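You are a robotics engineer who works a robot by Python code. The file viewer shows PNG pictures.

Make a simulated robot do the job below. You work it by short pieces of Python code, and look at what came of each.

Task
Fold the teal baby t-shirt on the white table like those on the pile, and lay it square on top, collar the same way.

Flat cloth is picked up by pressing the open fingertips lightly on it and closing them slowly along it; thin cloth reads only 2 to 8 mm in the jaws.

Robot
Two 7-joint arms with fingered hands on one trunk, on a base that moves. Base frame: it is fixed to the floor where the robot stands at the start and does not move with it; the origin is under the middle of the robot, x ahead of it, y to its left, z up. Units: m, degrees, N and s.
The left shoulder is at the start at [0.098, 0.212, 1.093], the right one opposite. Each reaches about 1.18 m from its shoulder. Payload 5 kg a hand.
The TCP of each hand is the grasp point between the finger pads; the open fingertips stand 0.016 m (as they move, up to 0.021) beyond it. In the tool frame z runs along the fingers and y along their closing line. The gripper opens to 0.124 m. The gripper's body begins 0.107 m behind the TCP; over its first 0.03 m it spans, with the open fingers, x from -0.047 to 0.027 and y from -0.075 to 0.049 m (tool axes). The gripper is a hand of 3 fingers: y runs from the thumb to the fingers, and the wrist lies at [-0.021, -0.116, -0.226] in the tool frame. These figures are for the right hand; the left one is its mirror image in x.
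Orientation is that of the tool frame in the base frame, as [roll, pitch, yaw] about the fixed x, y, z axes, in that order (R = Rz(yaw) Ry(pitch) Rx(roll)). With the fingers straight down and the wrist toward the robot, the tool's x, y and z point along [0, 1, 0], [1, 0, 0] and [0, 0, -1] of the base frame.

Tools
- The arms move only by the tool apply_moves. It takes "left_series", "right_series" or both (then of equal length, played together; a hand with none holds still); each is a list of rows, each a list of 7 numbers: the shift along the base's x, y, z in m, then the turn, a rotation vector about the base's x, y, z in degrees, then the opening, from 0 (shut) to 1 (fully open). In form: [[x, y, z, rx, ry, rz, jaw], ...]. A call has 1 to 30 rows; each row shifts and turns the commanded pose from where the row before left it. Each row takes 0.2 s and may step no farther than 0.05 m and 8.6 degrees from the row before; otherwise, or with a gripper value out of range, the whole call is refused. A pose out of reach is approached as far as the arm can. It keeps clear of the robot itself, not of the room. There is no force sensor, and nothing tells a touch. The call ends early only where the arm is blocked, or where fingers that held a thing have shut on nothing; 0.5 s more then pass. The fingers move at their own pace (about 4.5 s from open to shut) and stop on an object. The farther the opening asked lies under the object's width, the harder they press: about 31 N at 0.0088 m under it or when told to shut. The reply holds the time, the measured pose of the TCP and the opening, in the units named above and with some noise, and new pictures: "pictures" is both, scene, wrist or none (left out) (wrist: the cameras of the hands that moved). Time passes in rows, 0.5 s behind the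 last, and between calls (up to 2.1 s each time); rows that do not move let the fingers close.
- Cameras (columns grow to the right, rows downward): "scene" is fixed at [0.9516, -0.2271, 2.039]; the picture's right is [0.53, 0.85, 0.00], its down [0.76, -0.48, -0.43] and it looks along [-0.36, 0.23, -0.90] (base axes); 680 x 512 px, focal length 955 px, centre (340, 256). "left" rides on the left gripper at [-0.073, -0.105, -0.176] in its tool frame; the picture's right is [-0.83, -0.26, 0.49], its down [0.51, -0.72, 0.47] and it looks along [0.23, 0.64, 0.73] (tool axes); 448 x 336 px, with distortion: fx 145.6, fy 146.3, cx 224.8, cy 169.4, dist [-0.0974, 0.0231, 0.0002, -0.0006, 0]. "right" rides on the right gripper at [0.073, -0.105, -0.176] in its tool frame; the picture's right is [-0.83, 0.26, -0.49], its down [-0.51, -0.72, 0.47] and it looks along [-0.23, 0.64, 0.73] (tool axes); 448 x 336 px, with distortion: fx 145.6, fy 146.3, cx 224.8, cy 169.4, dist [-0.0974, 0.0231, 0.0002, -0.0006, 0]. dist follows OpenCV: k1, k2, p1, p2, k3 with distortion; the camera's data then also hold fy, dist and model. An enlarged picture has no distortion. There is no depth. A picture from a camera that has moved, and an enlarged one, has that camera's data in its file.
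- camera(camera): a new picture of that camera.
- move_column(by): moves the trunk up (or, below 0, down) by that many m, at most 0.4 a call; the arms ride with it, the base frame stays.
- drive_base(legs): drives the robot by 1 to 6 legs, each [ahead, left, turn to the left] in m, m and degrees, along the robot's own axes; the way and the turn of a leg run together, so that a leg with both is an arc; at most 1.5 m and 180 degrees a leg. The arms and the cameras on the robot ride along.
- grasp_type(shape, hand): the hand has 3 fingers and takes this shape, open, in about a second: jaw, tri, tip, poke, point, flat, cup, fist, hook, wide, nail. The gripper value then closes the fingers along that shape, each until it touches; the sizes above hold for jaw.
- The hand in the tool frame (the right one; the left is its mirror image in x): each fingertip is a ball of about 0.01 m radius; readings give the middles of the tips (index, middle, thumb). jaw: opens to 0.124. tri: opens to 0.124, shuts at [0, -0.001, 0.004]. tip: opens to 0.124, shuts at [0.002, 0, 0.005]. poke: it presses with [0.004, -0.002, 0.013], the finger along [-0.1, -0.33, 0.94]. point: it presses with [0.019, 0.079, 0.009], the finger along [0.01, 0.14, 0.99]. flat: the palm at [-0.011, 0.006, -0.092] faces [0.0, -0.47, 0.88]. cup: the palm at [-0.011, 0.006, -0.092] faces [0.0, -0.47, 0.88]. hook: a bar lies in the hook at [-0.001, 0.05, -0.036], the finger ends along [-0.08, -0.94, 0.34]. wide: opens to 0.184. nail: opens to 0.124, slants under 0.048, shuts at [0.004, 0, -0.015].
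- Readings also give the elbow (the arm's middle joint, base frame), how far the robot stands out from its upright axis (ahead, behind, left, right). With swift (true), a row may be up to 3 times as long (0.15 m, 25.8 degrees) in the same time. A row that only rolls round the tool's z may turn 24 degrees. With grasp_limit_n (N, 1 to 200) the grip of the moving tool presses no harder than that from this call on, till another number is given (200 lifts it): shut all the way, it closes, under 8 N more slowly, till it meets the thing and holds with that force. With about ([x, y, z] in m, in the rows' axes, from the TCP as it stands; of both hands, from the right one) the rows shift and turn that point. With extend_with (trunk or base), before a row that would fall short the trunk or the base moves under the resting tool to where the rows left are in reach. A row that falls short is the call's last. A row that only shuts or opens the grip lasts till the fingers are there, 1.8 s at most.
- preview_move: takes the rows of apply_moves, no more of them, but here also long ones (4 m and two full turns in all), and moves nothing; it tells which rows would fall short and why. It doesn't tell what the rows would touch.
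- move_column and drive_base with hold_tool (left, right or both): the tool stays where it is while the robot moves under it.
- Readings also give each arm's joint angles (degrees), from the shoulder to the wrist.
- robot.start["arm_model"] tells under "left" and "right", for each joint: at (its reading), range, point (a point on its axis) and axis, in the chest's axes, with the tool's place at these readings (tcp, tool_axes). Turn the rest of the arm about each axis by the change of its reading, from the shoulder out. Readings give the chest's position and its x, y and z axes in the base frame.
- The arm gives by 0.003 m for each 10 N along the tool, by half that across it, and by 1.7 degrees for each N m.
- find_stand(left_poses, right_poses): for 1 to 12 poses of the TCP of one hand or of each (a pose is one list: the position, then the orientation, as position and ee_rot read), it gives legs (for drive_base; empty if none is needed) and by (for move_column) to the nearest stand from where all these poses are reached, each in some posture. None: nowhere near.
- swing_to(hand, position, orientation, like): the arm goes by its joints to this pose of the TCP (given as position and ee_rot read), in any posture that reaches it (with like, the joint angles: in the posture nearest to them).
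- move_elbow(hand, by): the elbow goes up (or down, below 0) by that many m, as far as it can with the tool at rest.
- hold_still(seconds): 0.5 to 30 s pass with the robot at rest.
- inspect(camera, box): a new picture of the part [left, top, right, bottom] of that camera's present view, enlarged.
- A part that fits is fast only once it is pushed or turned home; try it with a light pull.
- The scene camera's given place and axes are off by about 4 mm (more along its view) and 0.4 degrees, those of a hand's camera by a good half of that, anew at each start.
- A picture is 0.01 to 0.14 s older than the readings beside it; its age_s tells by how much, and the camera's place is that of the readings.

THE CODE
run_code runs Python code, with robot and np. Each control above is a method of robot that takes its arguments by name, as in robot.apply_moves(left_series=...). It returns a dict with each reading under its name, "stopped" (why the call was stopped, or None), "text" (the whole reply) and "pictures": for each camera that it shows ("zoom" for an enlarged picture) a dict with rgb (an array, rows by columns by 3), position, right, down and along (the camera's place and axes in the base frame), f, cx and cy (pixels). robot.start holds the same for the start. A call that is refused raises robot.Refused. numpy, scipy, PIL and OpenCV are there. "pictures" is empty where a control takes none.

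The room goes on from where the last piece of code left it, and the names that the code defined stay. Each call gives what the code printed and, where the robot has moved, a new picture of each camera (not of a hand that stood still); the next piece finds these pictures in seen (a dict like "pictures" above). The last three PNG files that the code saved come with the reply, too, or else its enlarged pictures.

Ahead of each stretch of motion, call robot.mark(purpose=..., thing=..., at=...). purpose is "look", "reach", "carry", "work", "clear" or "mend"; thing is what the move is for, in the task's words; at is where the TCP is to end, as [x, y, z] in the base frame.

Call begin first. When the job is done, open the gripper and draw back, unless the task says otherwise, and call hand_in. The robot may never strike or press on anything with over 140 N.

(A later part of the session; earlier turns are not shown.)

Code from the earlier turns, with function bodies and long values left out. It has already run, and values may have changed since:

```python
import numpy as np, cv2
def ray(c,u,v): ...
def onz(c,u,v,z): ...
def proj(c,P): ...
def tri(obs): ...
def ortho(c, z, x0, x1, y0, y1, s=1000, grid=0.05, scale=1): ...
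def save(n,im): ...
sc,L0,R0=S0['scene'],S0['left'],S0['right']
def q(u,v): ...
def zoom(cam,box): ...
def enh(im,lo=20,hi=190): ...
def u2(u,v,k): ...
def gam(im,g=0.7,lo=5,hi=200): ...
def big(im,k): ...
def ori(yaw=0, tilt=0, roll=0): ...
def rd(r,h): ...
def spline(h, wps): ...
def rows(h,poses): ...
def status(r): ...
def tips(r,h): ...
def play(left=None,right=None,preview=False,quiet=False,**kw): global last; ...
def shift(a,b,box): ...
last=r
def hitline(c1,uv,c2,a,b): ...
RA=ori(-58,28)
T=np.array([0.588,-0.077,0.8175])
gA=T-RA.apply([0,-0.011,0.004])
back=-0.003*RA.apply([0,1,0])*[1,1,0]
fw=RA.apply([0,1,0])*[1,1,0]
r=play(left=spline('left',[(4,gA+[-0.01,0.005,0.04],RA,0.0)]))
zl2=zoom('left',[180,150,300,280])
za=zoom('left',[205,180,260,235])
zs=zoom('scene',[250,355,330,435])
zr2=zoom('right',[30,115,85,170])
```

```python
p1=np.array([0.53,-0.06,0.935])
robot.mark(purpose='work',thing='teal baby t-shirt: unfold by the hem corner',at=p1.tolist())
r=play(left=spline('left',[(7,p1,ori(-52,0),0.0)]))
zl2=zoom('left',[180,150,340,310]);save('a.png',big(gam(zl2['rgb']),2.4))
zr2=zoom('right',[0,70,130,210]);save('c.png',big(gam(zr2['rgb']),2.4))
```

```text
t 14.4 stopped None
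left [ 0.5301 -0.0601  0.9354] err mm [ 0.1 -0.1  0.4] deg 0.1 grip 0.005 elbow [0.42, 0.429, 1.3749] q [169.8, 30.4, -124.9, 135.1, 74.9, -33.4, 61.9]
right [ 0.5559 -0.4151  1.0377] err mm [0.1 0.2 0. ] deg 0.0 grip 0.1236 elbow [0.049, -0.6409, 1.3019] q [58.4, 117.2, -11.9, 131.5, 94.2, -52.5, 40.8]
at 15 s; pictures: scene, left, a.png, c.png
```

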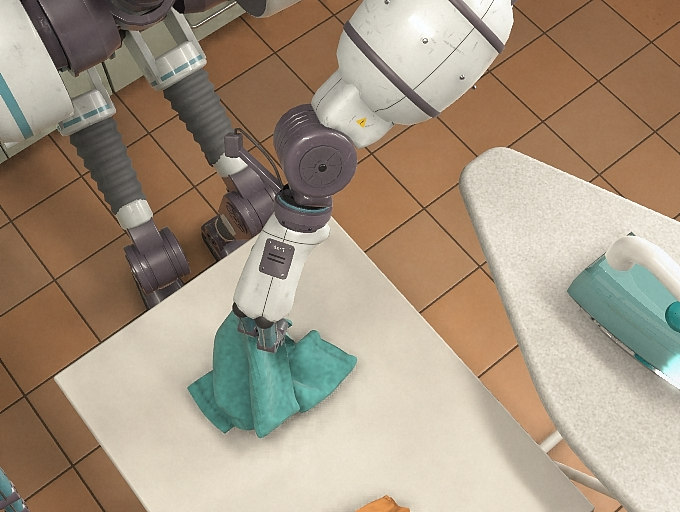

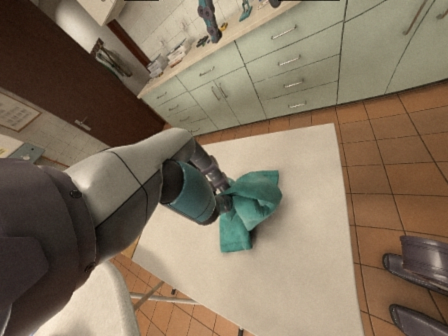

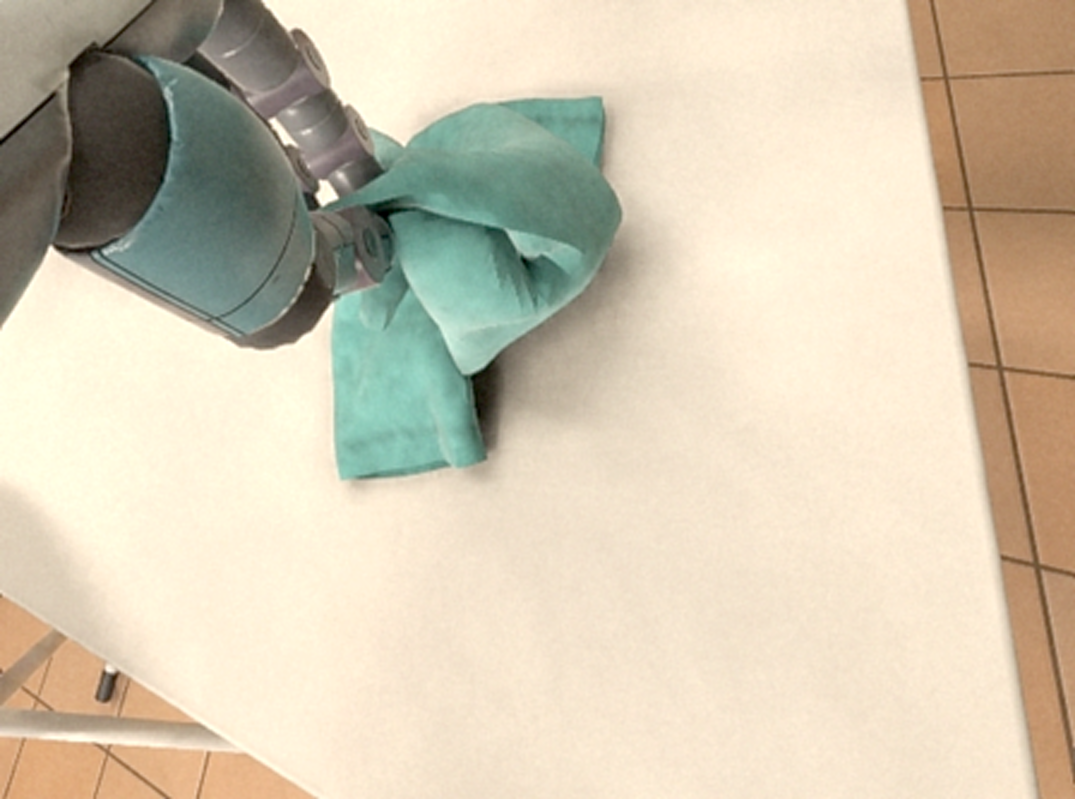

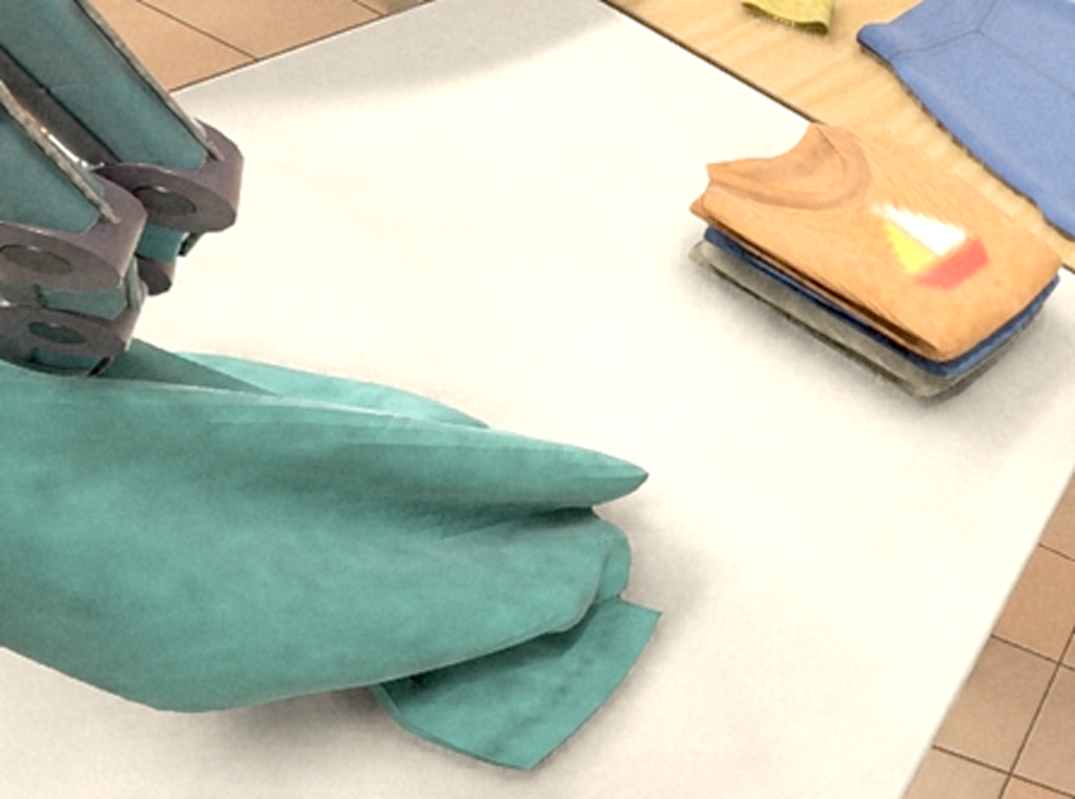

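```python
za=zoom('left',[212,160,292,260]);save('a.png',big(gam(za['rgb'],0.6),2.8))
zs=zoom('scene',[180,295,365,445]);save('b.png',big(gam(zs['rgb']),1.7))
zr2=zoom('right',[0,100,90,215]);save('c.png',big(gam(zr2['rgb']),2.4))
```

```text
at 15 s; pictures: a.png, b.png, c.png
```

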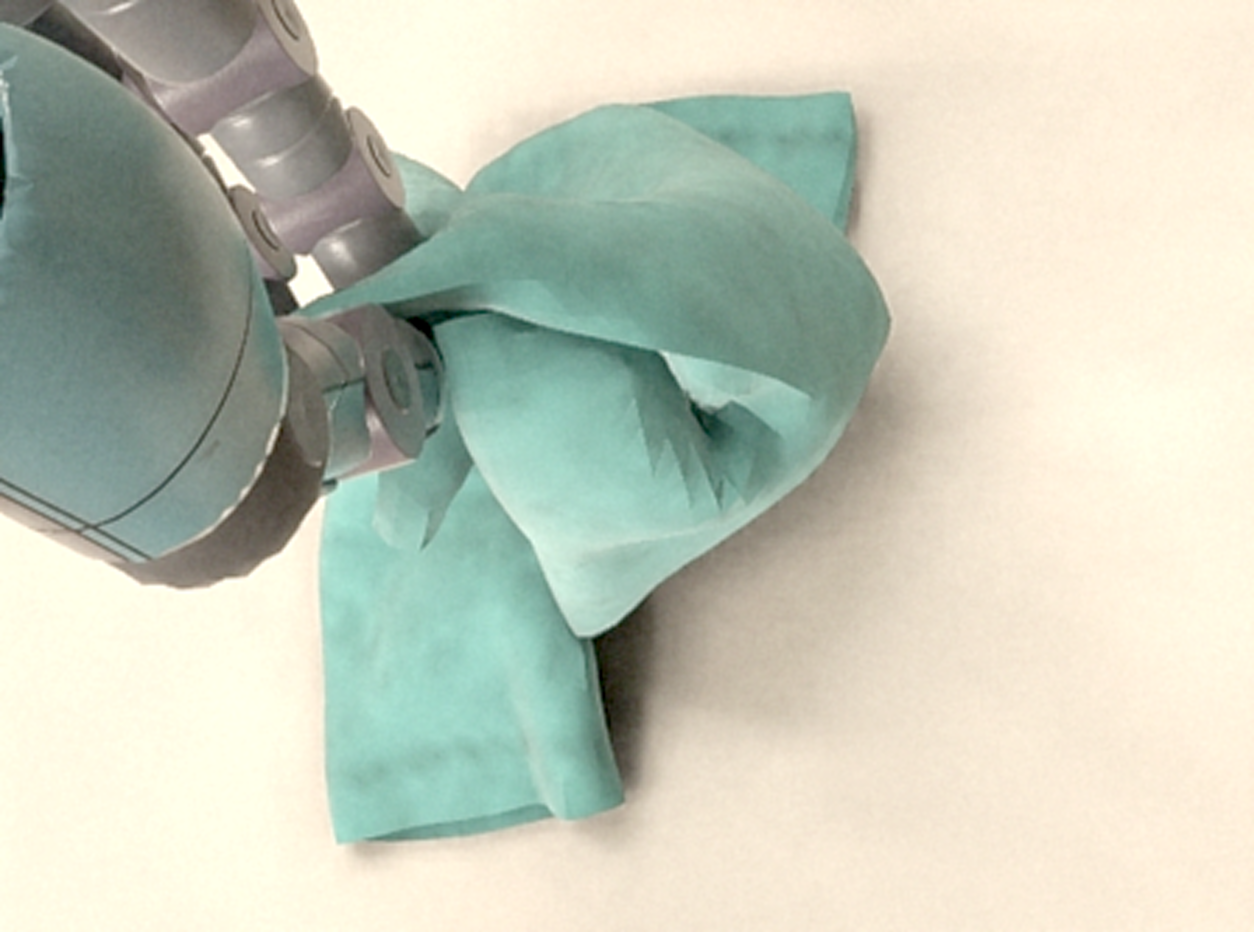

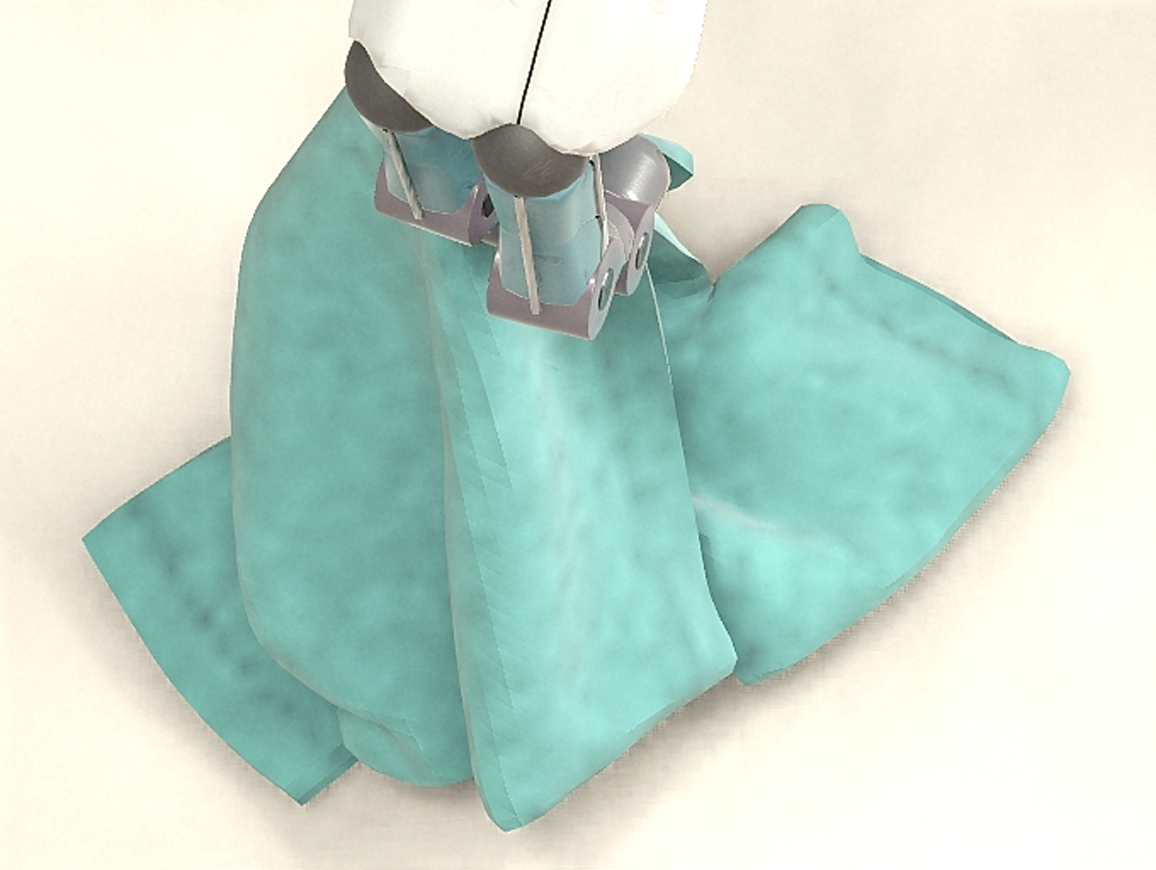

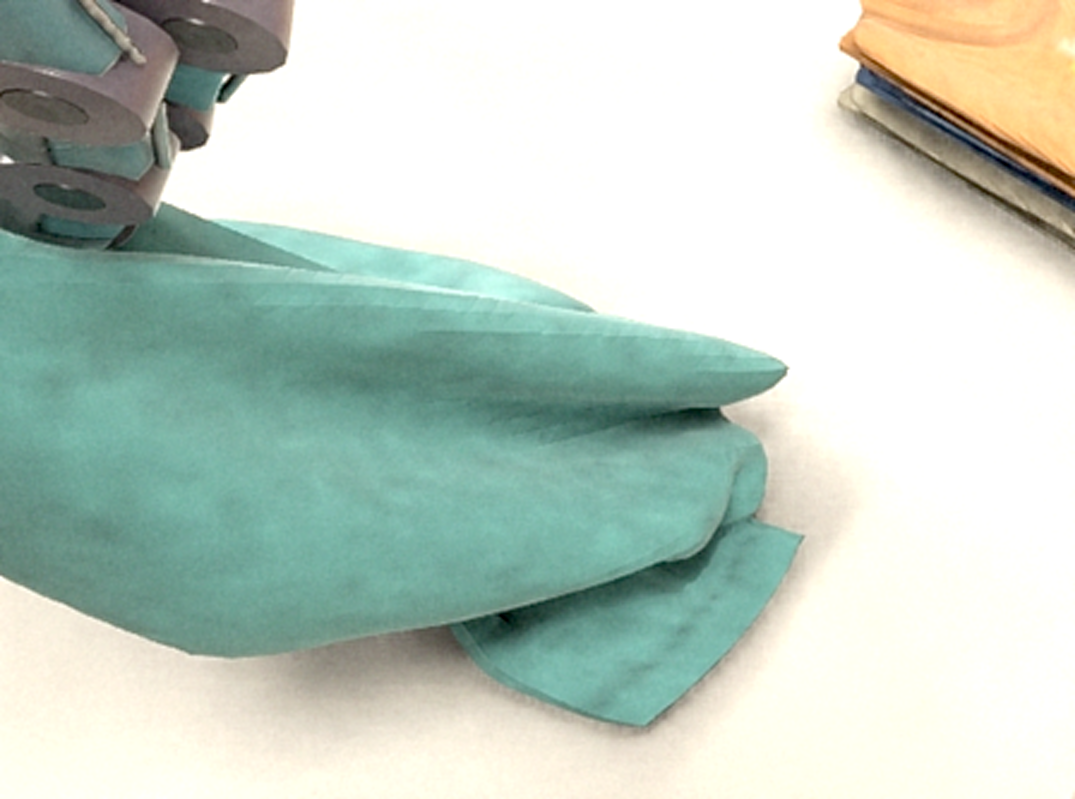

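```python
p2=np.array([0.40,-0.05,0.875])
for R in (ori(-75,0),ori(-60,-10),ori(-90,0,0),ori(-80,10,-20),ori(-80,10,20)):
    print((p2+R.apply([0.021,-0.116,-0.226])).round(3))
    play(left=spline('left',[(5,[0.46,-0.055,0.925],None,0),(6,p2,R,0.0)]),preview=True)
```

```text
[0.39  0.067 1.101]
left rows 11 max step 0.017 5.4
left hand would fall short: row 6, 7, 8, 10 (row 6: joint 4 at its end (1 is at the shoulder); short by 0.015 m and 1.0 degrees; the last pose is in reach with the trunk moved by 0.15 m; with extend_with the robot looks for a place from which the rows are in reach)
left fingertips at the last pose, as now bent (base frame): [[0.396, -0.065, 0.87], [0.417, -0.053, 0.873], [0.396, -0.045, 0.874]]
[0.381 0.025 1.118]
left rows 11 max step 0.017 3.0
left hand would fall short: row 6, 7 (row 6: joint 4 at its end (1 is at the shoulder); short by 0.015 m and 1.0 degrees; the last pose is in reach with the trunk moved by 0.1 m; with extend_with the robot looks for a place from which the rows are in reach)
left fingertips at the last pose, as now bent (base frame): [[0.399, -0.065, 0.868], [0.417, -0.048, 0.872], [0.395, -0.046, 0.875]]
[0.421 0.066 1.101]
left rows 11 max step 0.017 8.9
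left hand would fall short: row 6, 7, 8, 9 (row 6: joint 4 at its end (1 is at the shoulder); short by 0.015 m and 2.0 degrees; another posture of the arm reaches the last pose; with extend_with the robot looks for a place from which the rows are in reach)
left fingertips at the last pose, as now bent (base frame): [[0.392, -0.064, 0.87], [0.416, -0.057, 0.873], [0.398, -0.044, 0.874]]
[0.461 0.117 1.058]
left rows 11 max step 0.017 8.0
left hand would fall short: row 6 (row 6: joint 4 at its end (1 is at the shoulder); short by 0.015 m and 2.0 degrees; another posture of the arm reaches the last pose; with extend_with the robot looks for a place from which the rows are in reach)
left fingertips at the last pose, as now bent (base frame): [[0.394, -0.066, 0.876], [0.416, -0.054, 0.869], [0.396, -0.045, 0.874]]
[0.325 0.093 1.072]
left rows 11 max step 0.017 8.7
left hand would fall short: row 6, 7, 8, 9, 10, 11 (row 6: joint 4 at its end (1 is at the shoulder); short by 0.015 m and 3.0 degrees; the last pose is in reach with the trunk moved by 0.2 m; with extend_with the robot looks for a place from which the rows are in reach)
left fingertips at the last pose, as now bent (base frame): [[0.396, -0.065, 0.87], [0.416, -0.054, 0.88], [0.398, -0.044, 0.873]]
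at 15 s; pictures: scene
```

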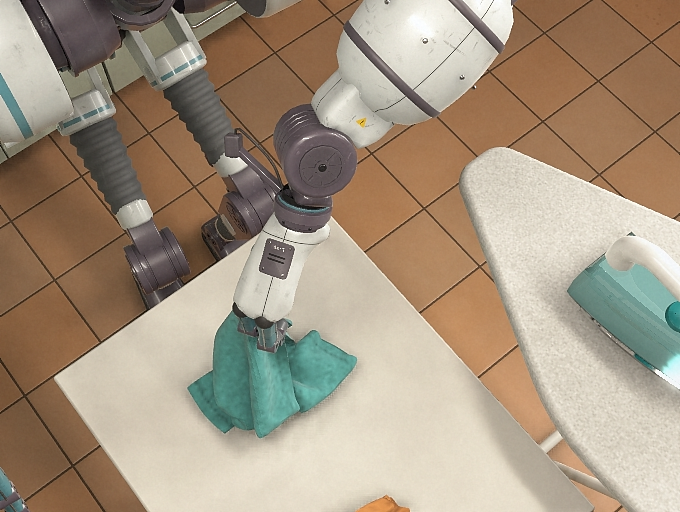

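```python
for uv in [(0,163),(60,128),(150,70),(235,15),(245,12)]:
    print(uv,onz(sc,*uv,0.0).round(3))
zs=zoom('scene',[0,0,320,240]);save('a.png',big(zs['rgb'],1.5))
print(last['stands out'],last['trunk travel left (down, up)'],last['chest position'])
f=robot.find_stand(left_poses=[[0.40,0.04,0.80,180,0,90],[0.70,0.04,0.80,180,0,90],[0.85,-0.05,0.86,180,0,0],[0.45,0.08,1.12,180,0,90]],right_poses=[[0.40,-0.24,0.80,180,0,90],[0.70,-0.24,0.80,180,0,90],[0.85,-0.2,0.86,180,0,180],[0.45,-0.22,1.12,180,0,90]])
print(f['text'])
```

```text
(0, 163) [-0.54  -0.282  0.   ]
(60, 128) [-0.554 -0.112  0.   ]
(150, 70) [-0.593  0.163  0.   ]
(235, 15) [-0.631  0.44   0.   ]
(245, 12) [-0.626  0.468  0.   ]
[0.65, 0.3, 0.52, 0.74] [-0.282, 0.281] [0.0817, 0.0001, 1.1043]
legs: [[0.15, 0.3, 0.0]]
by: 0.1
at 15 s; pictures: scene, a.png
```

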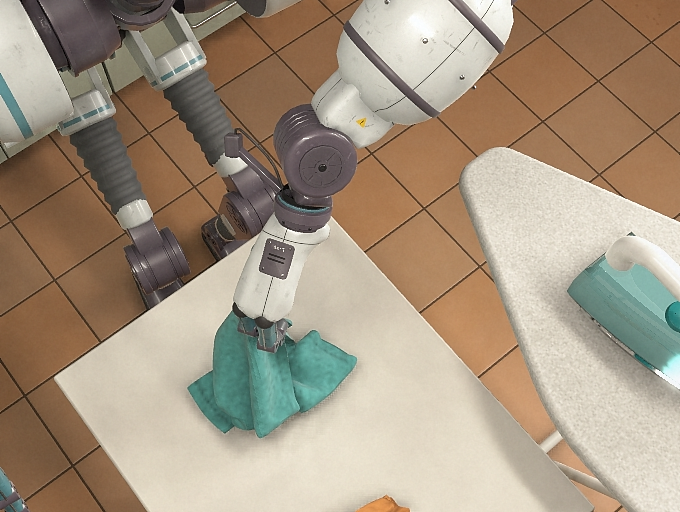

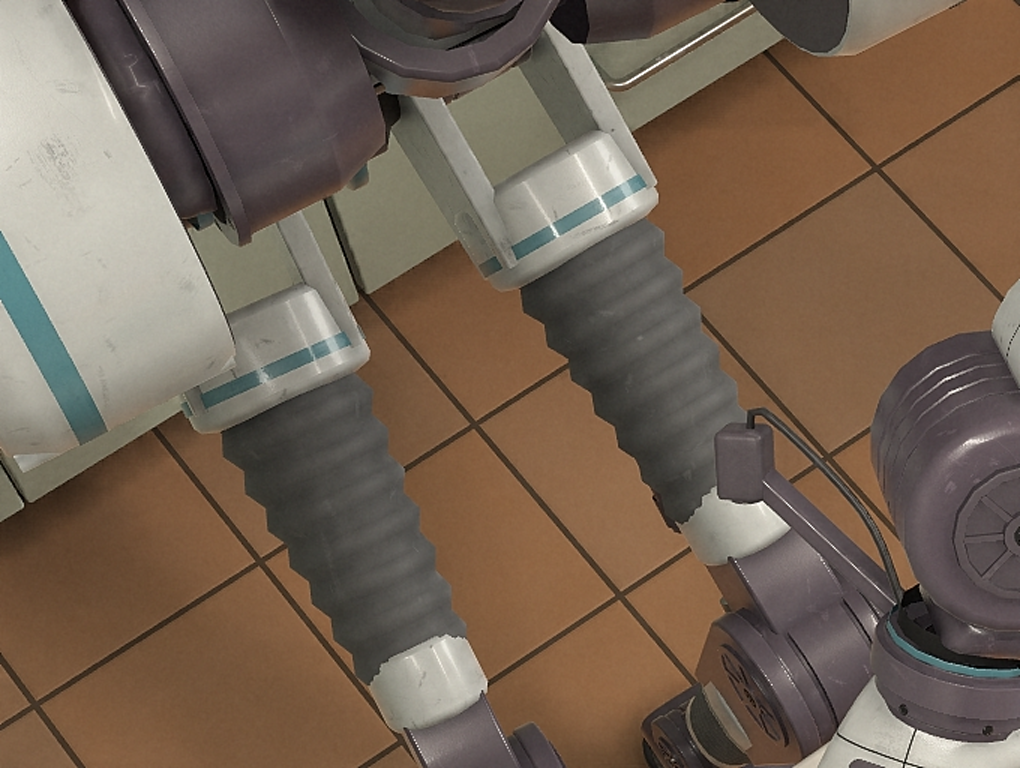

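```python
robot.mark(purpose='work',thing='teal baby t-shirt: unfold by the hem',at=p2.tolist())
r=robot.move_column(by=0.24,hold_tool='both');last=r;status(r);print(r['chest position'],r['chest axes'],r['trunk travel left (down, up)'],r['stands out'])
for R in (ori(-75,0),ori(-60,0)):
    play(left=spline('left',[(5,[0.46,-0.055,0.925],ori(-60,0),0),(6,p2,R,0.0)]),preview=True)
```

```text
t 18.8 stopped None
left [ 0.5297 -0.06    0.9343] err mm [-0.3  0.  -0.7] deg 0.3 grip 0.005 elbow [0.4701, 0.398, 1.427] q [120.5, 26.1, -132.0, 123.1, 34.3, -33.5, 78.5]
right [ 0.5557 -0.4152  1.0367] err mm [-0.1  0.1 -1. ] deg 0.1 grip 0.1236 elbow [0.0778, -0.6881, 1.3051] q [28.3, 86.6, -21.3, 127.9, 55.6, -58.0, 48.2]
[0.0174, 0.0001, 1.3438] [[0.9623, 0.0001, -0.2721], [-0.0001, 1.0, 0.0], [0.2721, 0.0, 0.9623]] [-0.522, 0.041] [0.65, 0.26, 0.49, 0.77]
left rows 11 max step 0.017 3.1
every row is in reach
left fingertips at the last pose, as now bent (base frame): [[0.396, -0.065, 0.87], [0.417, -0.053, 0.873], [0.396, -0.045, 0.874]]
left rows 11 max step 0.017 2.2
every row is in reach
left fingertips at the last pose, as now bent (base frame): [[0.4, -0.066, 0.87], [0.417, -0.048, 0.873], [0.395, -0.046, 0.874]]
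at 20 s; pictures: scene
```

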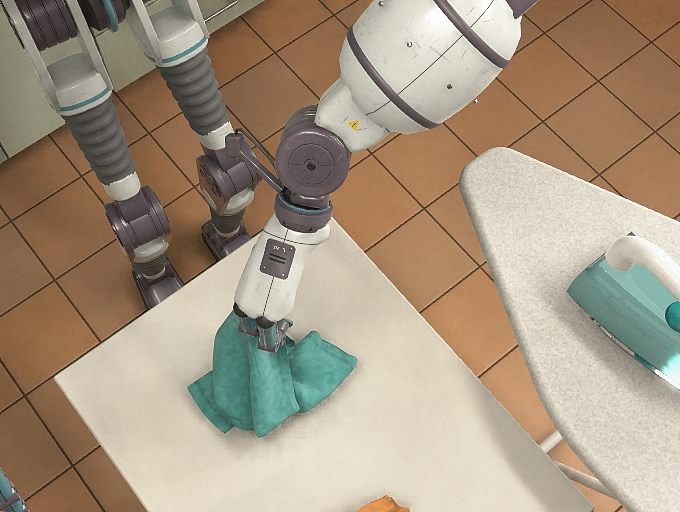

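```python
p2=np.array([0.40,-0.04,0.885])
robot.mark(purpose='work',thing='teal baby t-shirt: unfold by the hem',at=p2.tolist())
r=play(left=spline('left',[(4,[0.46,-0.05,0.93],ori(-56,0),0),(5,p2,ori(-60,0),0.0)]))
zs=zoom('scene',[150,250,380,460]);save('a.png',big(gam(zs['rgb']),1.7))
zr2=zoom('right',[0,110,130,260]);save('c.png',big(gam(zr2['rgb']),2.4))
```

```text
t 21.8 stopped None
left [ 0.3994 -0.0401  0.8853] err mm [-0.6 -0.1  0.3] deg 0.1 grip 0.005 elbow [0.4579, 0.4408, 1.335] q [108.5, 31.8, -130.4, 135.0, 20.3, -43.8, 75.8]
right [ 0.556  -0.415   1.0377] err mm [0.2 0.3 0. ] deg 0.1 grip 0.1236 elbow [0.0781, -0.6891, 1.3061] q [28.3, 86.6, -21.3, 128.0, 55.7, -58.0, 48.3]
at 22 s; pictures: scene, left, a.png, c.png
```

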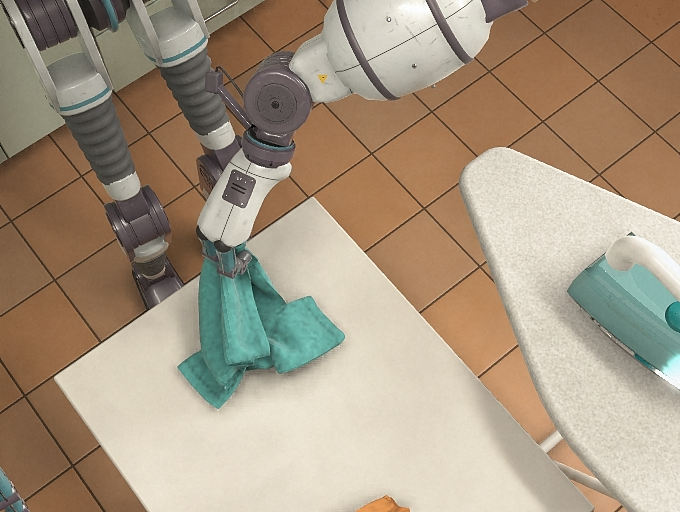

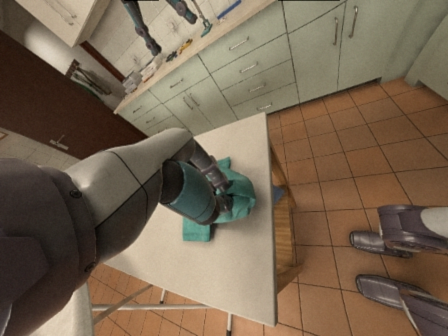

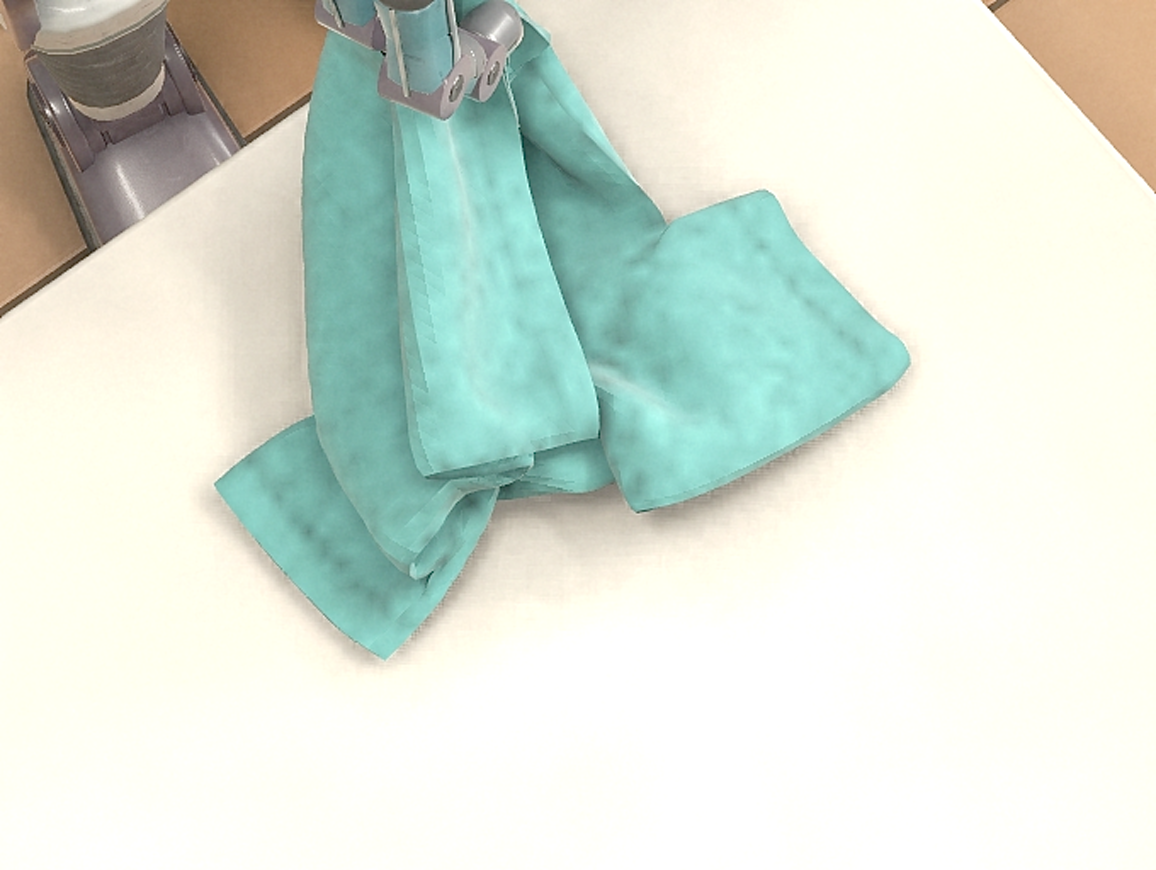

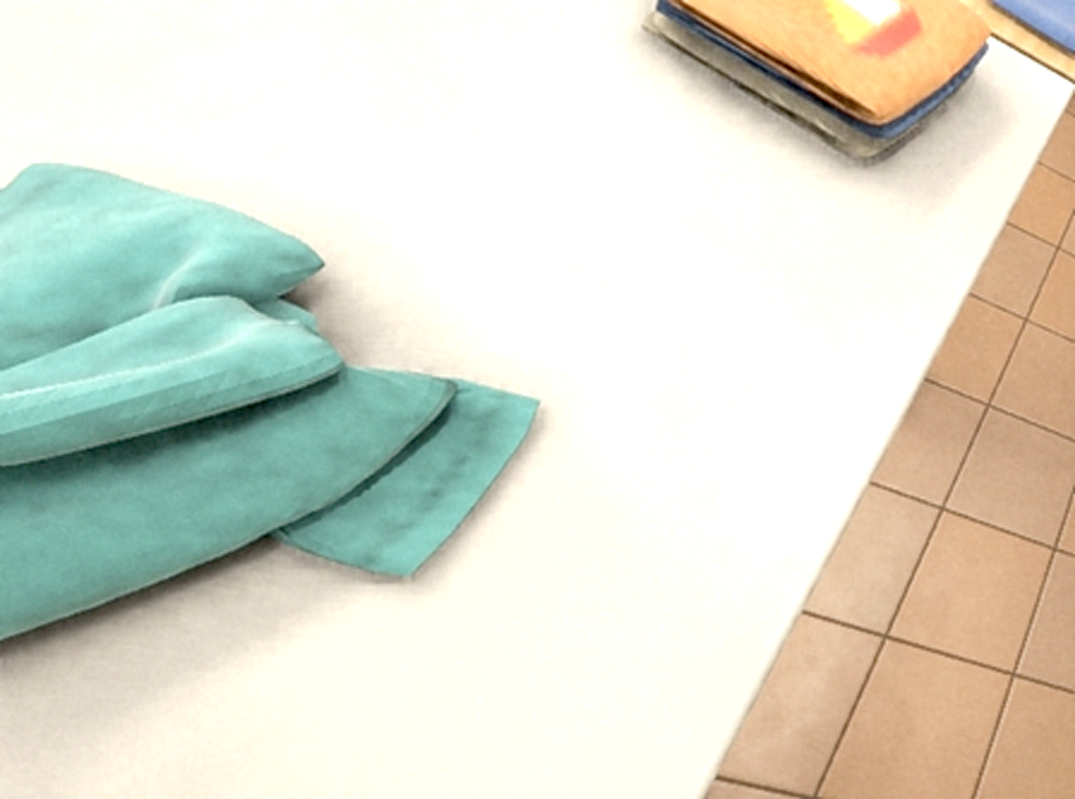

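```python
p3=np.array([0.385,-0.04,0.83])
robot.mark(purpose='clear',thing='hem end of the teal baby t-shirt',at=[0.42,0.03,0.93])
r=play(left=spline('left',[(4,p3,ori(-60,0),0.0),(6,p3+[0,0,0.002],None,0.3),(3,p3+[0,0.015,0.04],None,0.4),(4,[0.43,0.03,0.93],ori(-50,0),0.4)]))
zs=zoom('scene',[150,230,380,440]);save('a.png',big(gam(zs['rgb']),1.7))
save('b.png',ortho(zs,0.79,0.33,0.63,-0.25,0.08,3000,grid=0.02))
zl2=zoom('left',[170,130,310,270]);save('c.png',big(gam(zl2['rgb']),2.4))
```

```text
t 26.9 stopped None
left [0.4297 0.0301 0.9306] err mm [-0.3  0.1  0.6] deg 0.1 grip 0.048 elbow [0.393, 0.5329, 1.345] q [110.6, 45.5, -126.4, 139.4, 27.6, -46.5, 69.7]
right [ 0.5559 -0.4153  1.0374] err mm [ 0.1  0.  -0.3] deg 0.1 grip 0.1236 elbow [0.0781, -0.6891, 1.3061] q [28.4, 86.8, -21.2, 128.0, 55.8, -57.8, 48.4]
at 27 s; pictures: scene, left, a.png, b.png, c.png
```

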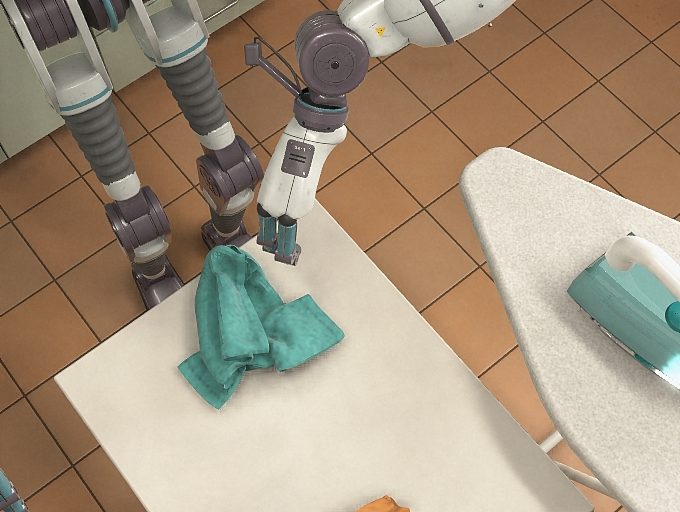

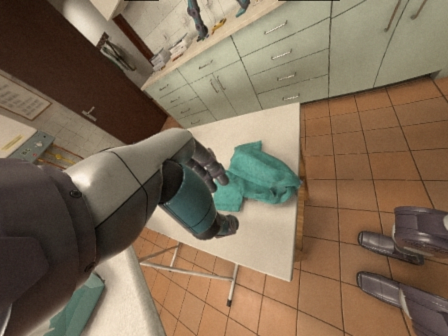

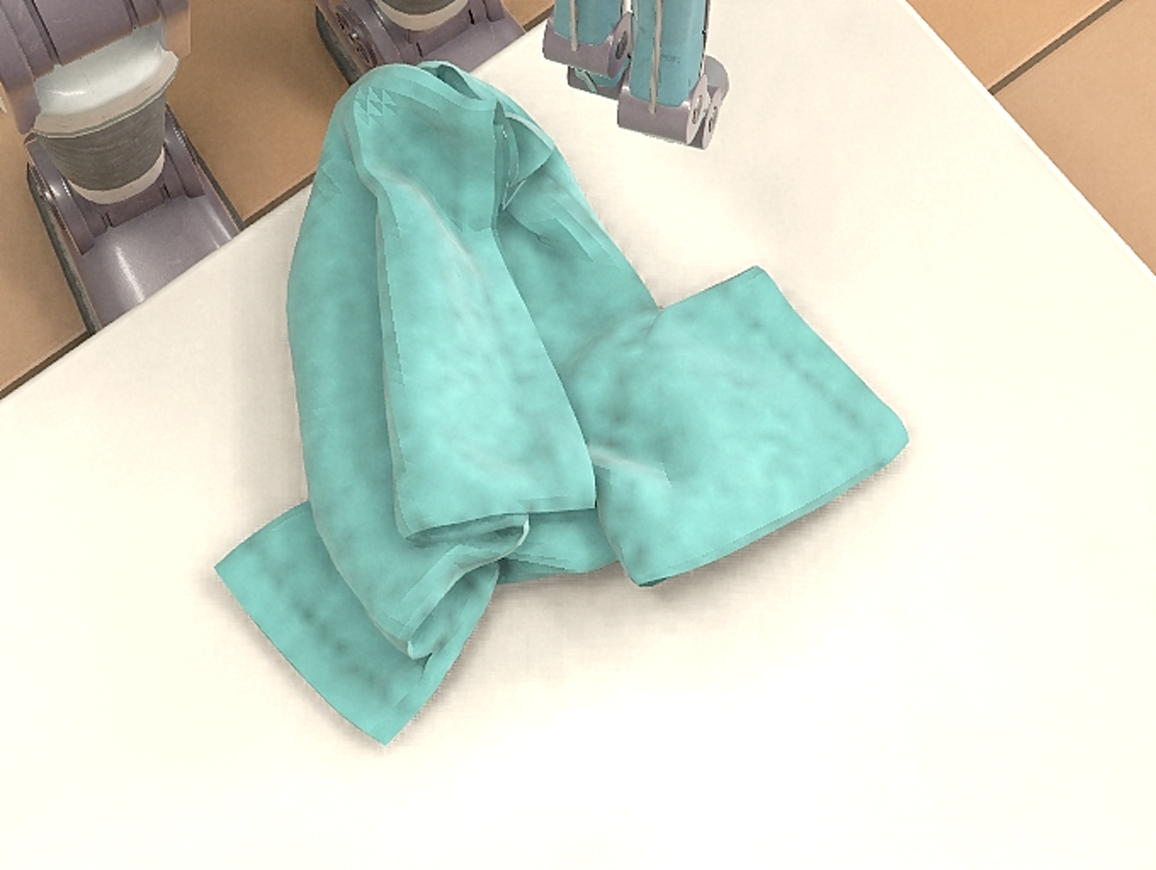

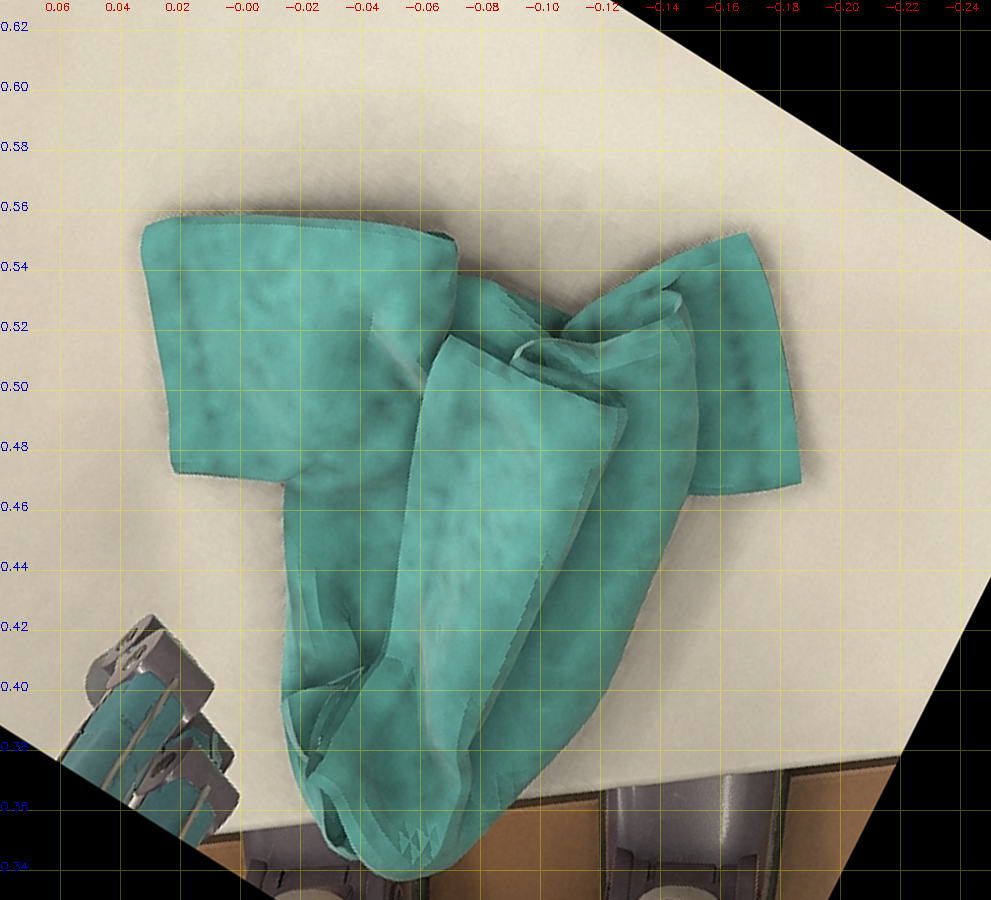

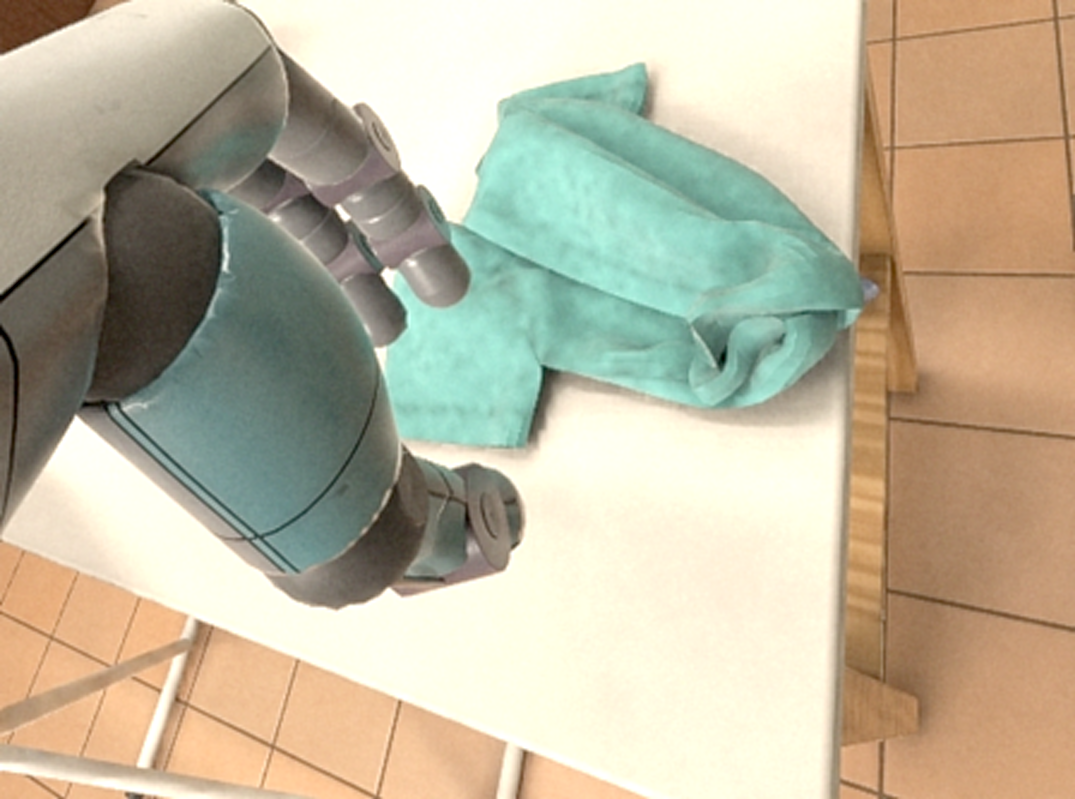

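```python
ZT=0.782
RL=ori(-22,2);RR=ori(17,2)
gL=np.array([0.531,0.0,ZT+0.017]);gR=np.array([0.520,-0.163,ZT+0.017])
up=np.array([0,0,1.])
pl=spline('left',[(6,[0.48,0.025,0.915],ori(-36,1),0.33),(11,gL+0.05*up,RL,0.28)])
pr=spline('right',[(11,[0.53,-0.215,0.92],ori(12,1),0.5),(6,gR+0.05*up,RR,0.28)])
play(left=pl+spline('left',[(1,gL,RL,.28)]),right=pr+spline('right',[(1,gR,RR,.28)]),preview=True)
robot.mark(purpose='reach',thing='shoulders of the teal baby t-shirt',at=gL.tolist())
r=play(left=pl,right=pr)
print(tips(r,'left'),tips(r,'right'))
def ztips(cam,box,k,name,g=0.7):
    z=zoom(cam,box);im=big(gam(z['rgb'],g),k)
    for h in ('left','right'):
        for t in tips(last,h):
            for P,col in ((t,(255,0,0)),([t[0],t[1],ZT+0.004],(0,0,255))):
                p=proj(z,P)[0]*k
                if abs(p).max()<5000: cv2.circle(im,tuple(p.astype(int)),4,col,-1)
    save(name,im);return z
za=ztips('left',[170,140,320,270],2.4,'a.png');zb=ztips('right',[130,140,280,270],2.4,'b.png');zs=ztips('scene',[160,260,370,430],1.6,'c.png')
```

```text
left rows 18 max step 0.050 2.9
right rows 18 max step 0.050 1.3
every row is in reach
left fingertips at the last pose, as now bent (base frame): [[0.56, -0.021, 0.795], [0.568, 0.003, 0.795], [0.498, 0.014, 0.795]]
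right fingertips at the last pose, as now bent (base frame): [[0.585, -0.134, 0.797], [0.594, -0.157, 0.796], [0.451, -0.184, 0.794]]
t 30.7 stopped None
left [5.307e-01 2.000e-04 8.485e-01] err mm [-0.3  0.2 -0.5] deg 0.1 grip 0.035 elbow [0.4321, 0.4702, 1.253] q [96.0, 36.3, -118.2, 124.4, 19.9, -62.6, 92.3]
right [ 0.5196 -0.1631  0.8485] err mm [-0.4 -0.1 -0.5] deg 0.2 grip 0.0366 elbow [0.137, -0.5689, 1.0351] q [29.2, 51.1, -41.7, 129.6, 21.5, -67.3, 41.9]
[[ 0.5527 -0.018   0.8449]
 [ 0.5617  0.0039  0.8445]
 [ 0.5049  0.0109  0.8435]] [[ 0.5451 -0.1468  0.8442]
 [ 0.5505 -0.1692  0.8449]
 [ 0.4923 -0.1714  0.8436]]
at 31 s; pictures: scene, right, left, a.png, b.png, c.png
```

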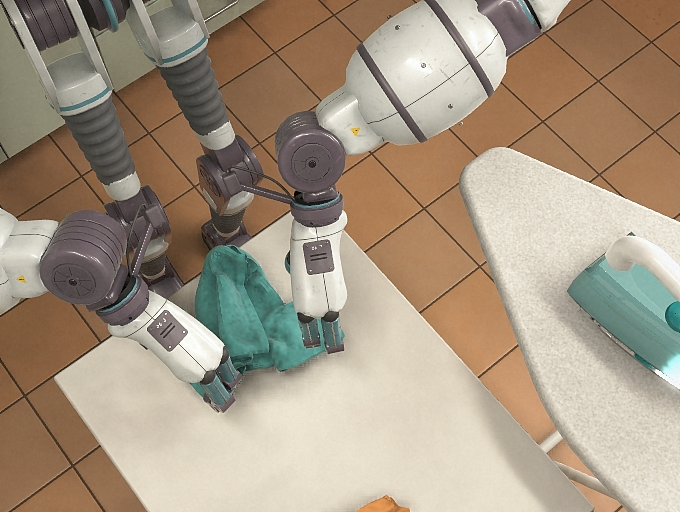

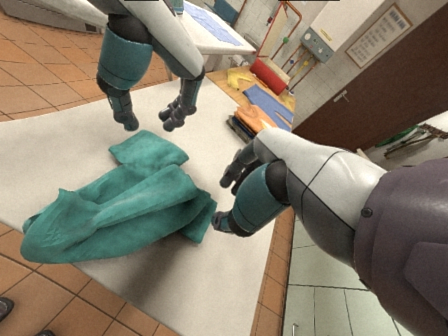

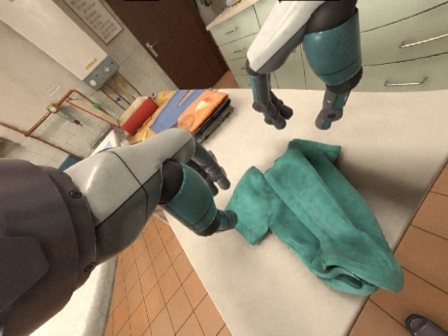

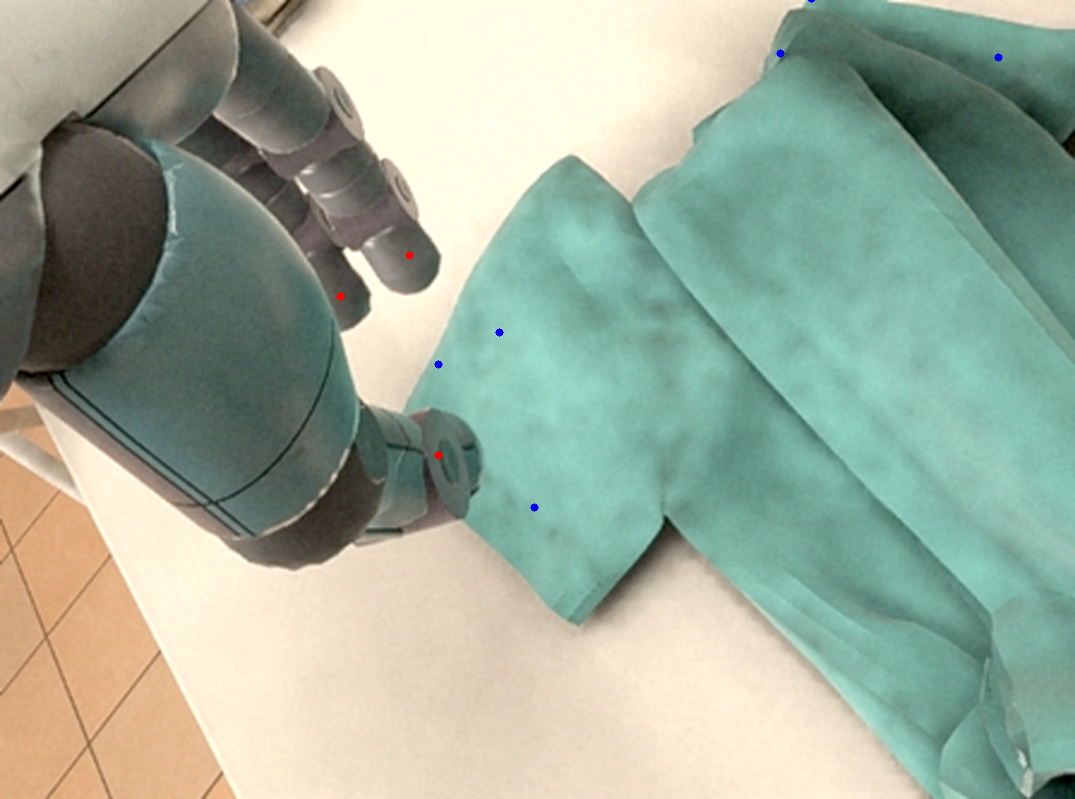

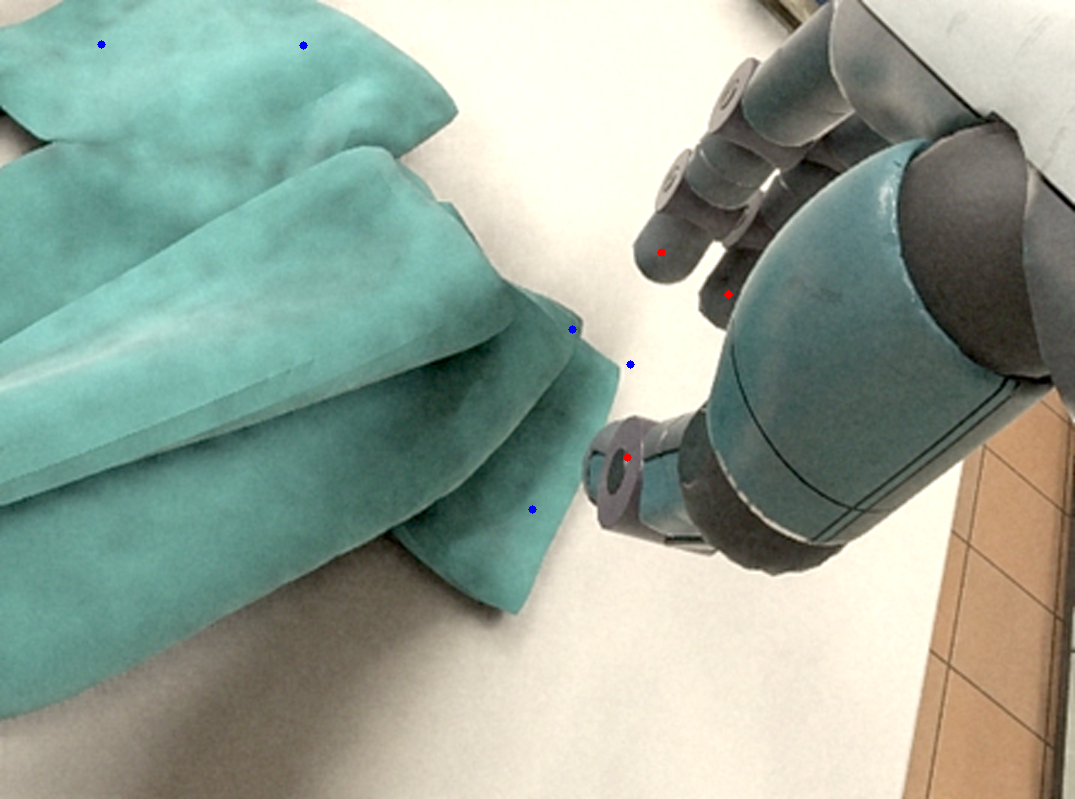

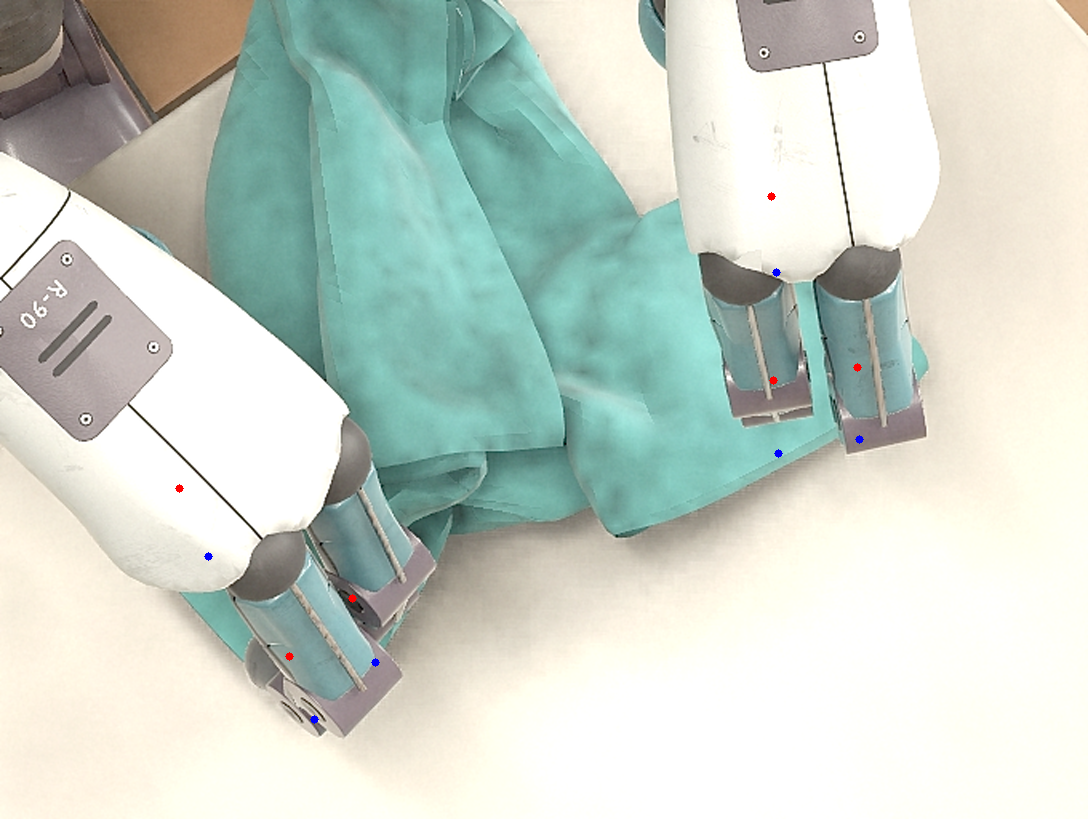

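```python
print('R cuff top',tri([(zb,*u2(619,368,2.4)),(seen['left'],293,139)]))
print('R cuff low',tri([(zb,*u2(516,614,2.4)),(seen['left'],342,146)]))
print('fold tip',tri([(zb,*u2(582,322,2.4)),(za,*u2(792,10,2.4))]))
print('L neck',tri([(zb,*u2(457,112,2.4)),(za,*u2(572,155,2.4))]))
for z in (0.783,0.787,0.791): print(z,onz(zb,*u2(619,368,2.4),z).round(4),onz(zb,*u2(516,614,2.4),z).round(4))
zb2=zoom('right',[150,170,250,260]);save('a.png',ortho(zb2,0.787,0.44,0.60,-0.23,-0.09,5000,grid=0.01))
za2=zoom('left',[270,125,360,190]);save('b.png',big(gam(za2['rgb']),2.4))
```

```text
R cuff top (array([ 0.5468, -0.1661,  0.7893]), [0.002, 0.002])
R cuff low (array([ 0.4667, -0.1814,  0.7982]), [0.0015, 0.0015])
fold tip (array([ 0.5321, -0.1449,  0.8154]), [0.0019, 0.0019])
L neck (array([ 0.5551, -0.0733,  0.8162]), [0.0015, 0.0015])
0.783 [ 0.5485 -0.1669  0.783 ] [ 0.4701 -0.1849  0.783 ]
0.787 [ 0.5459 -0.1663  0.787 ] [ 0.4687 -0.1839  0.787 ]
0.791 [ 0.5432 -0.1656  0.791 ] [ 0.4674 -0.1829  0.791 ]
at 31 s; pictures: a.png, b.png
```

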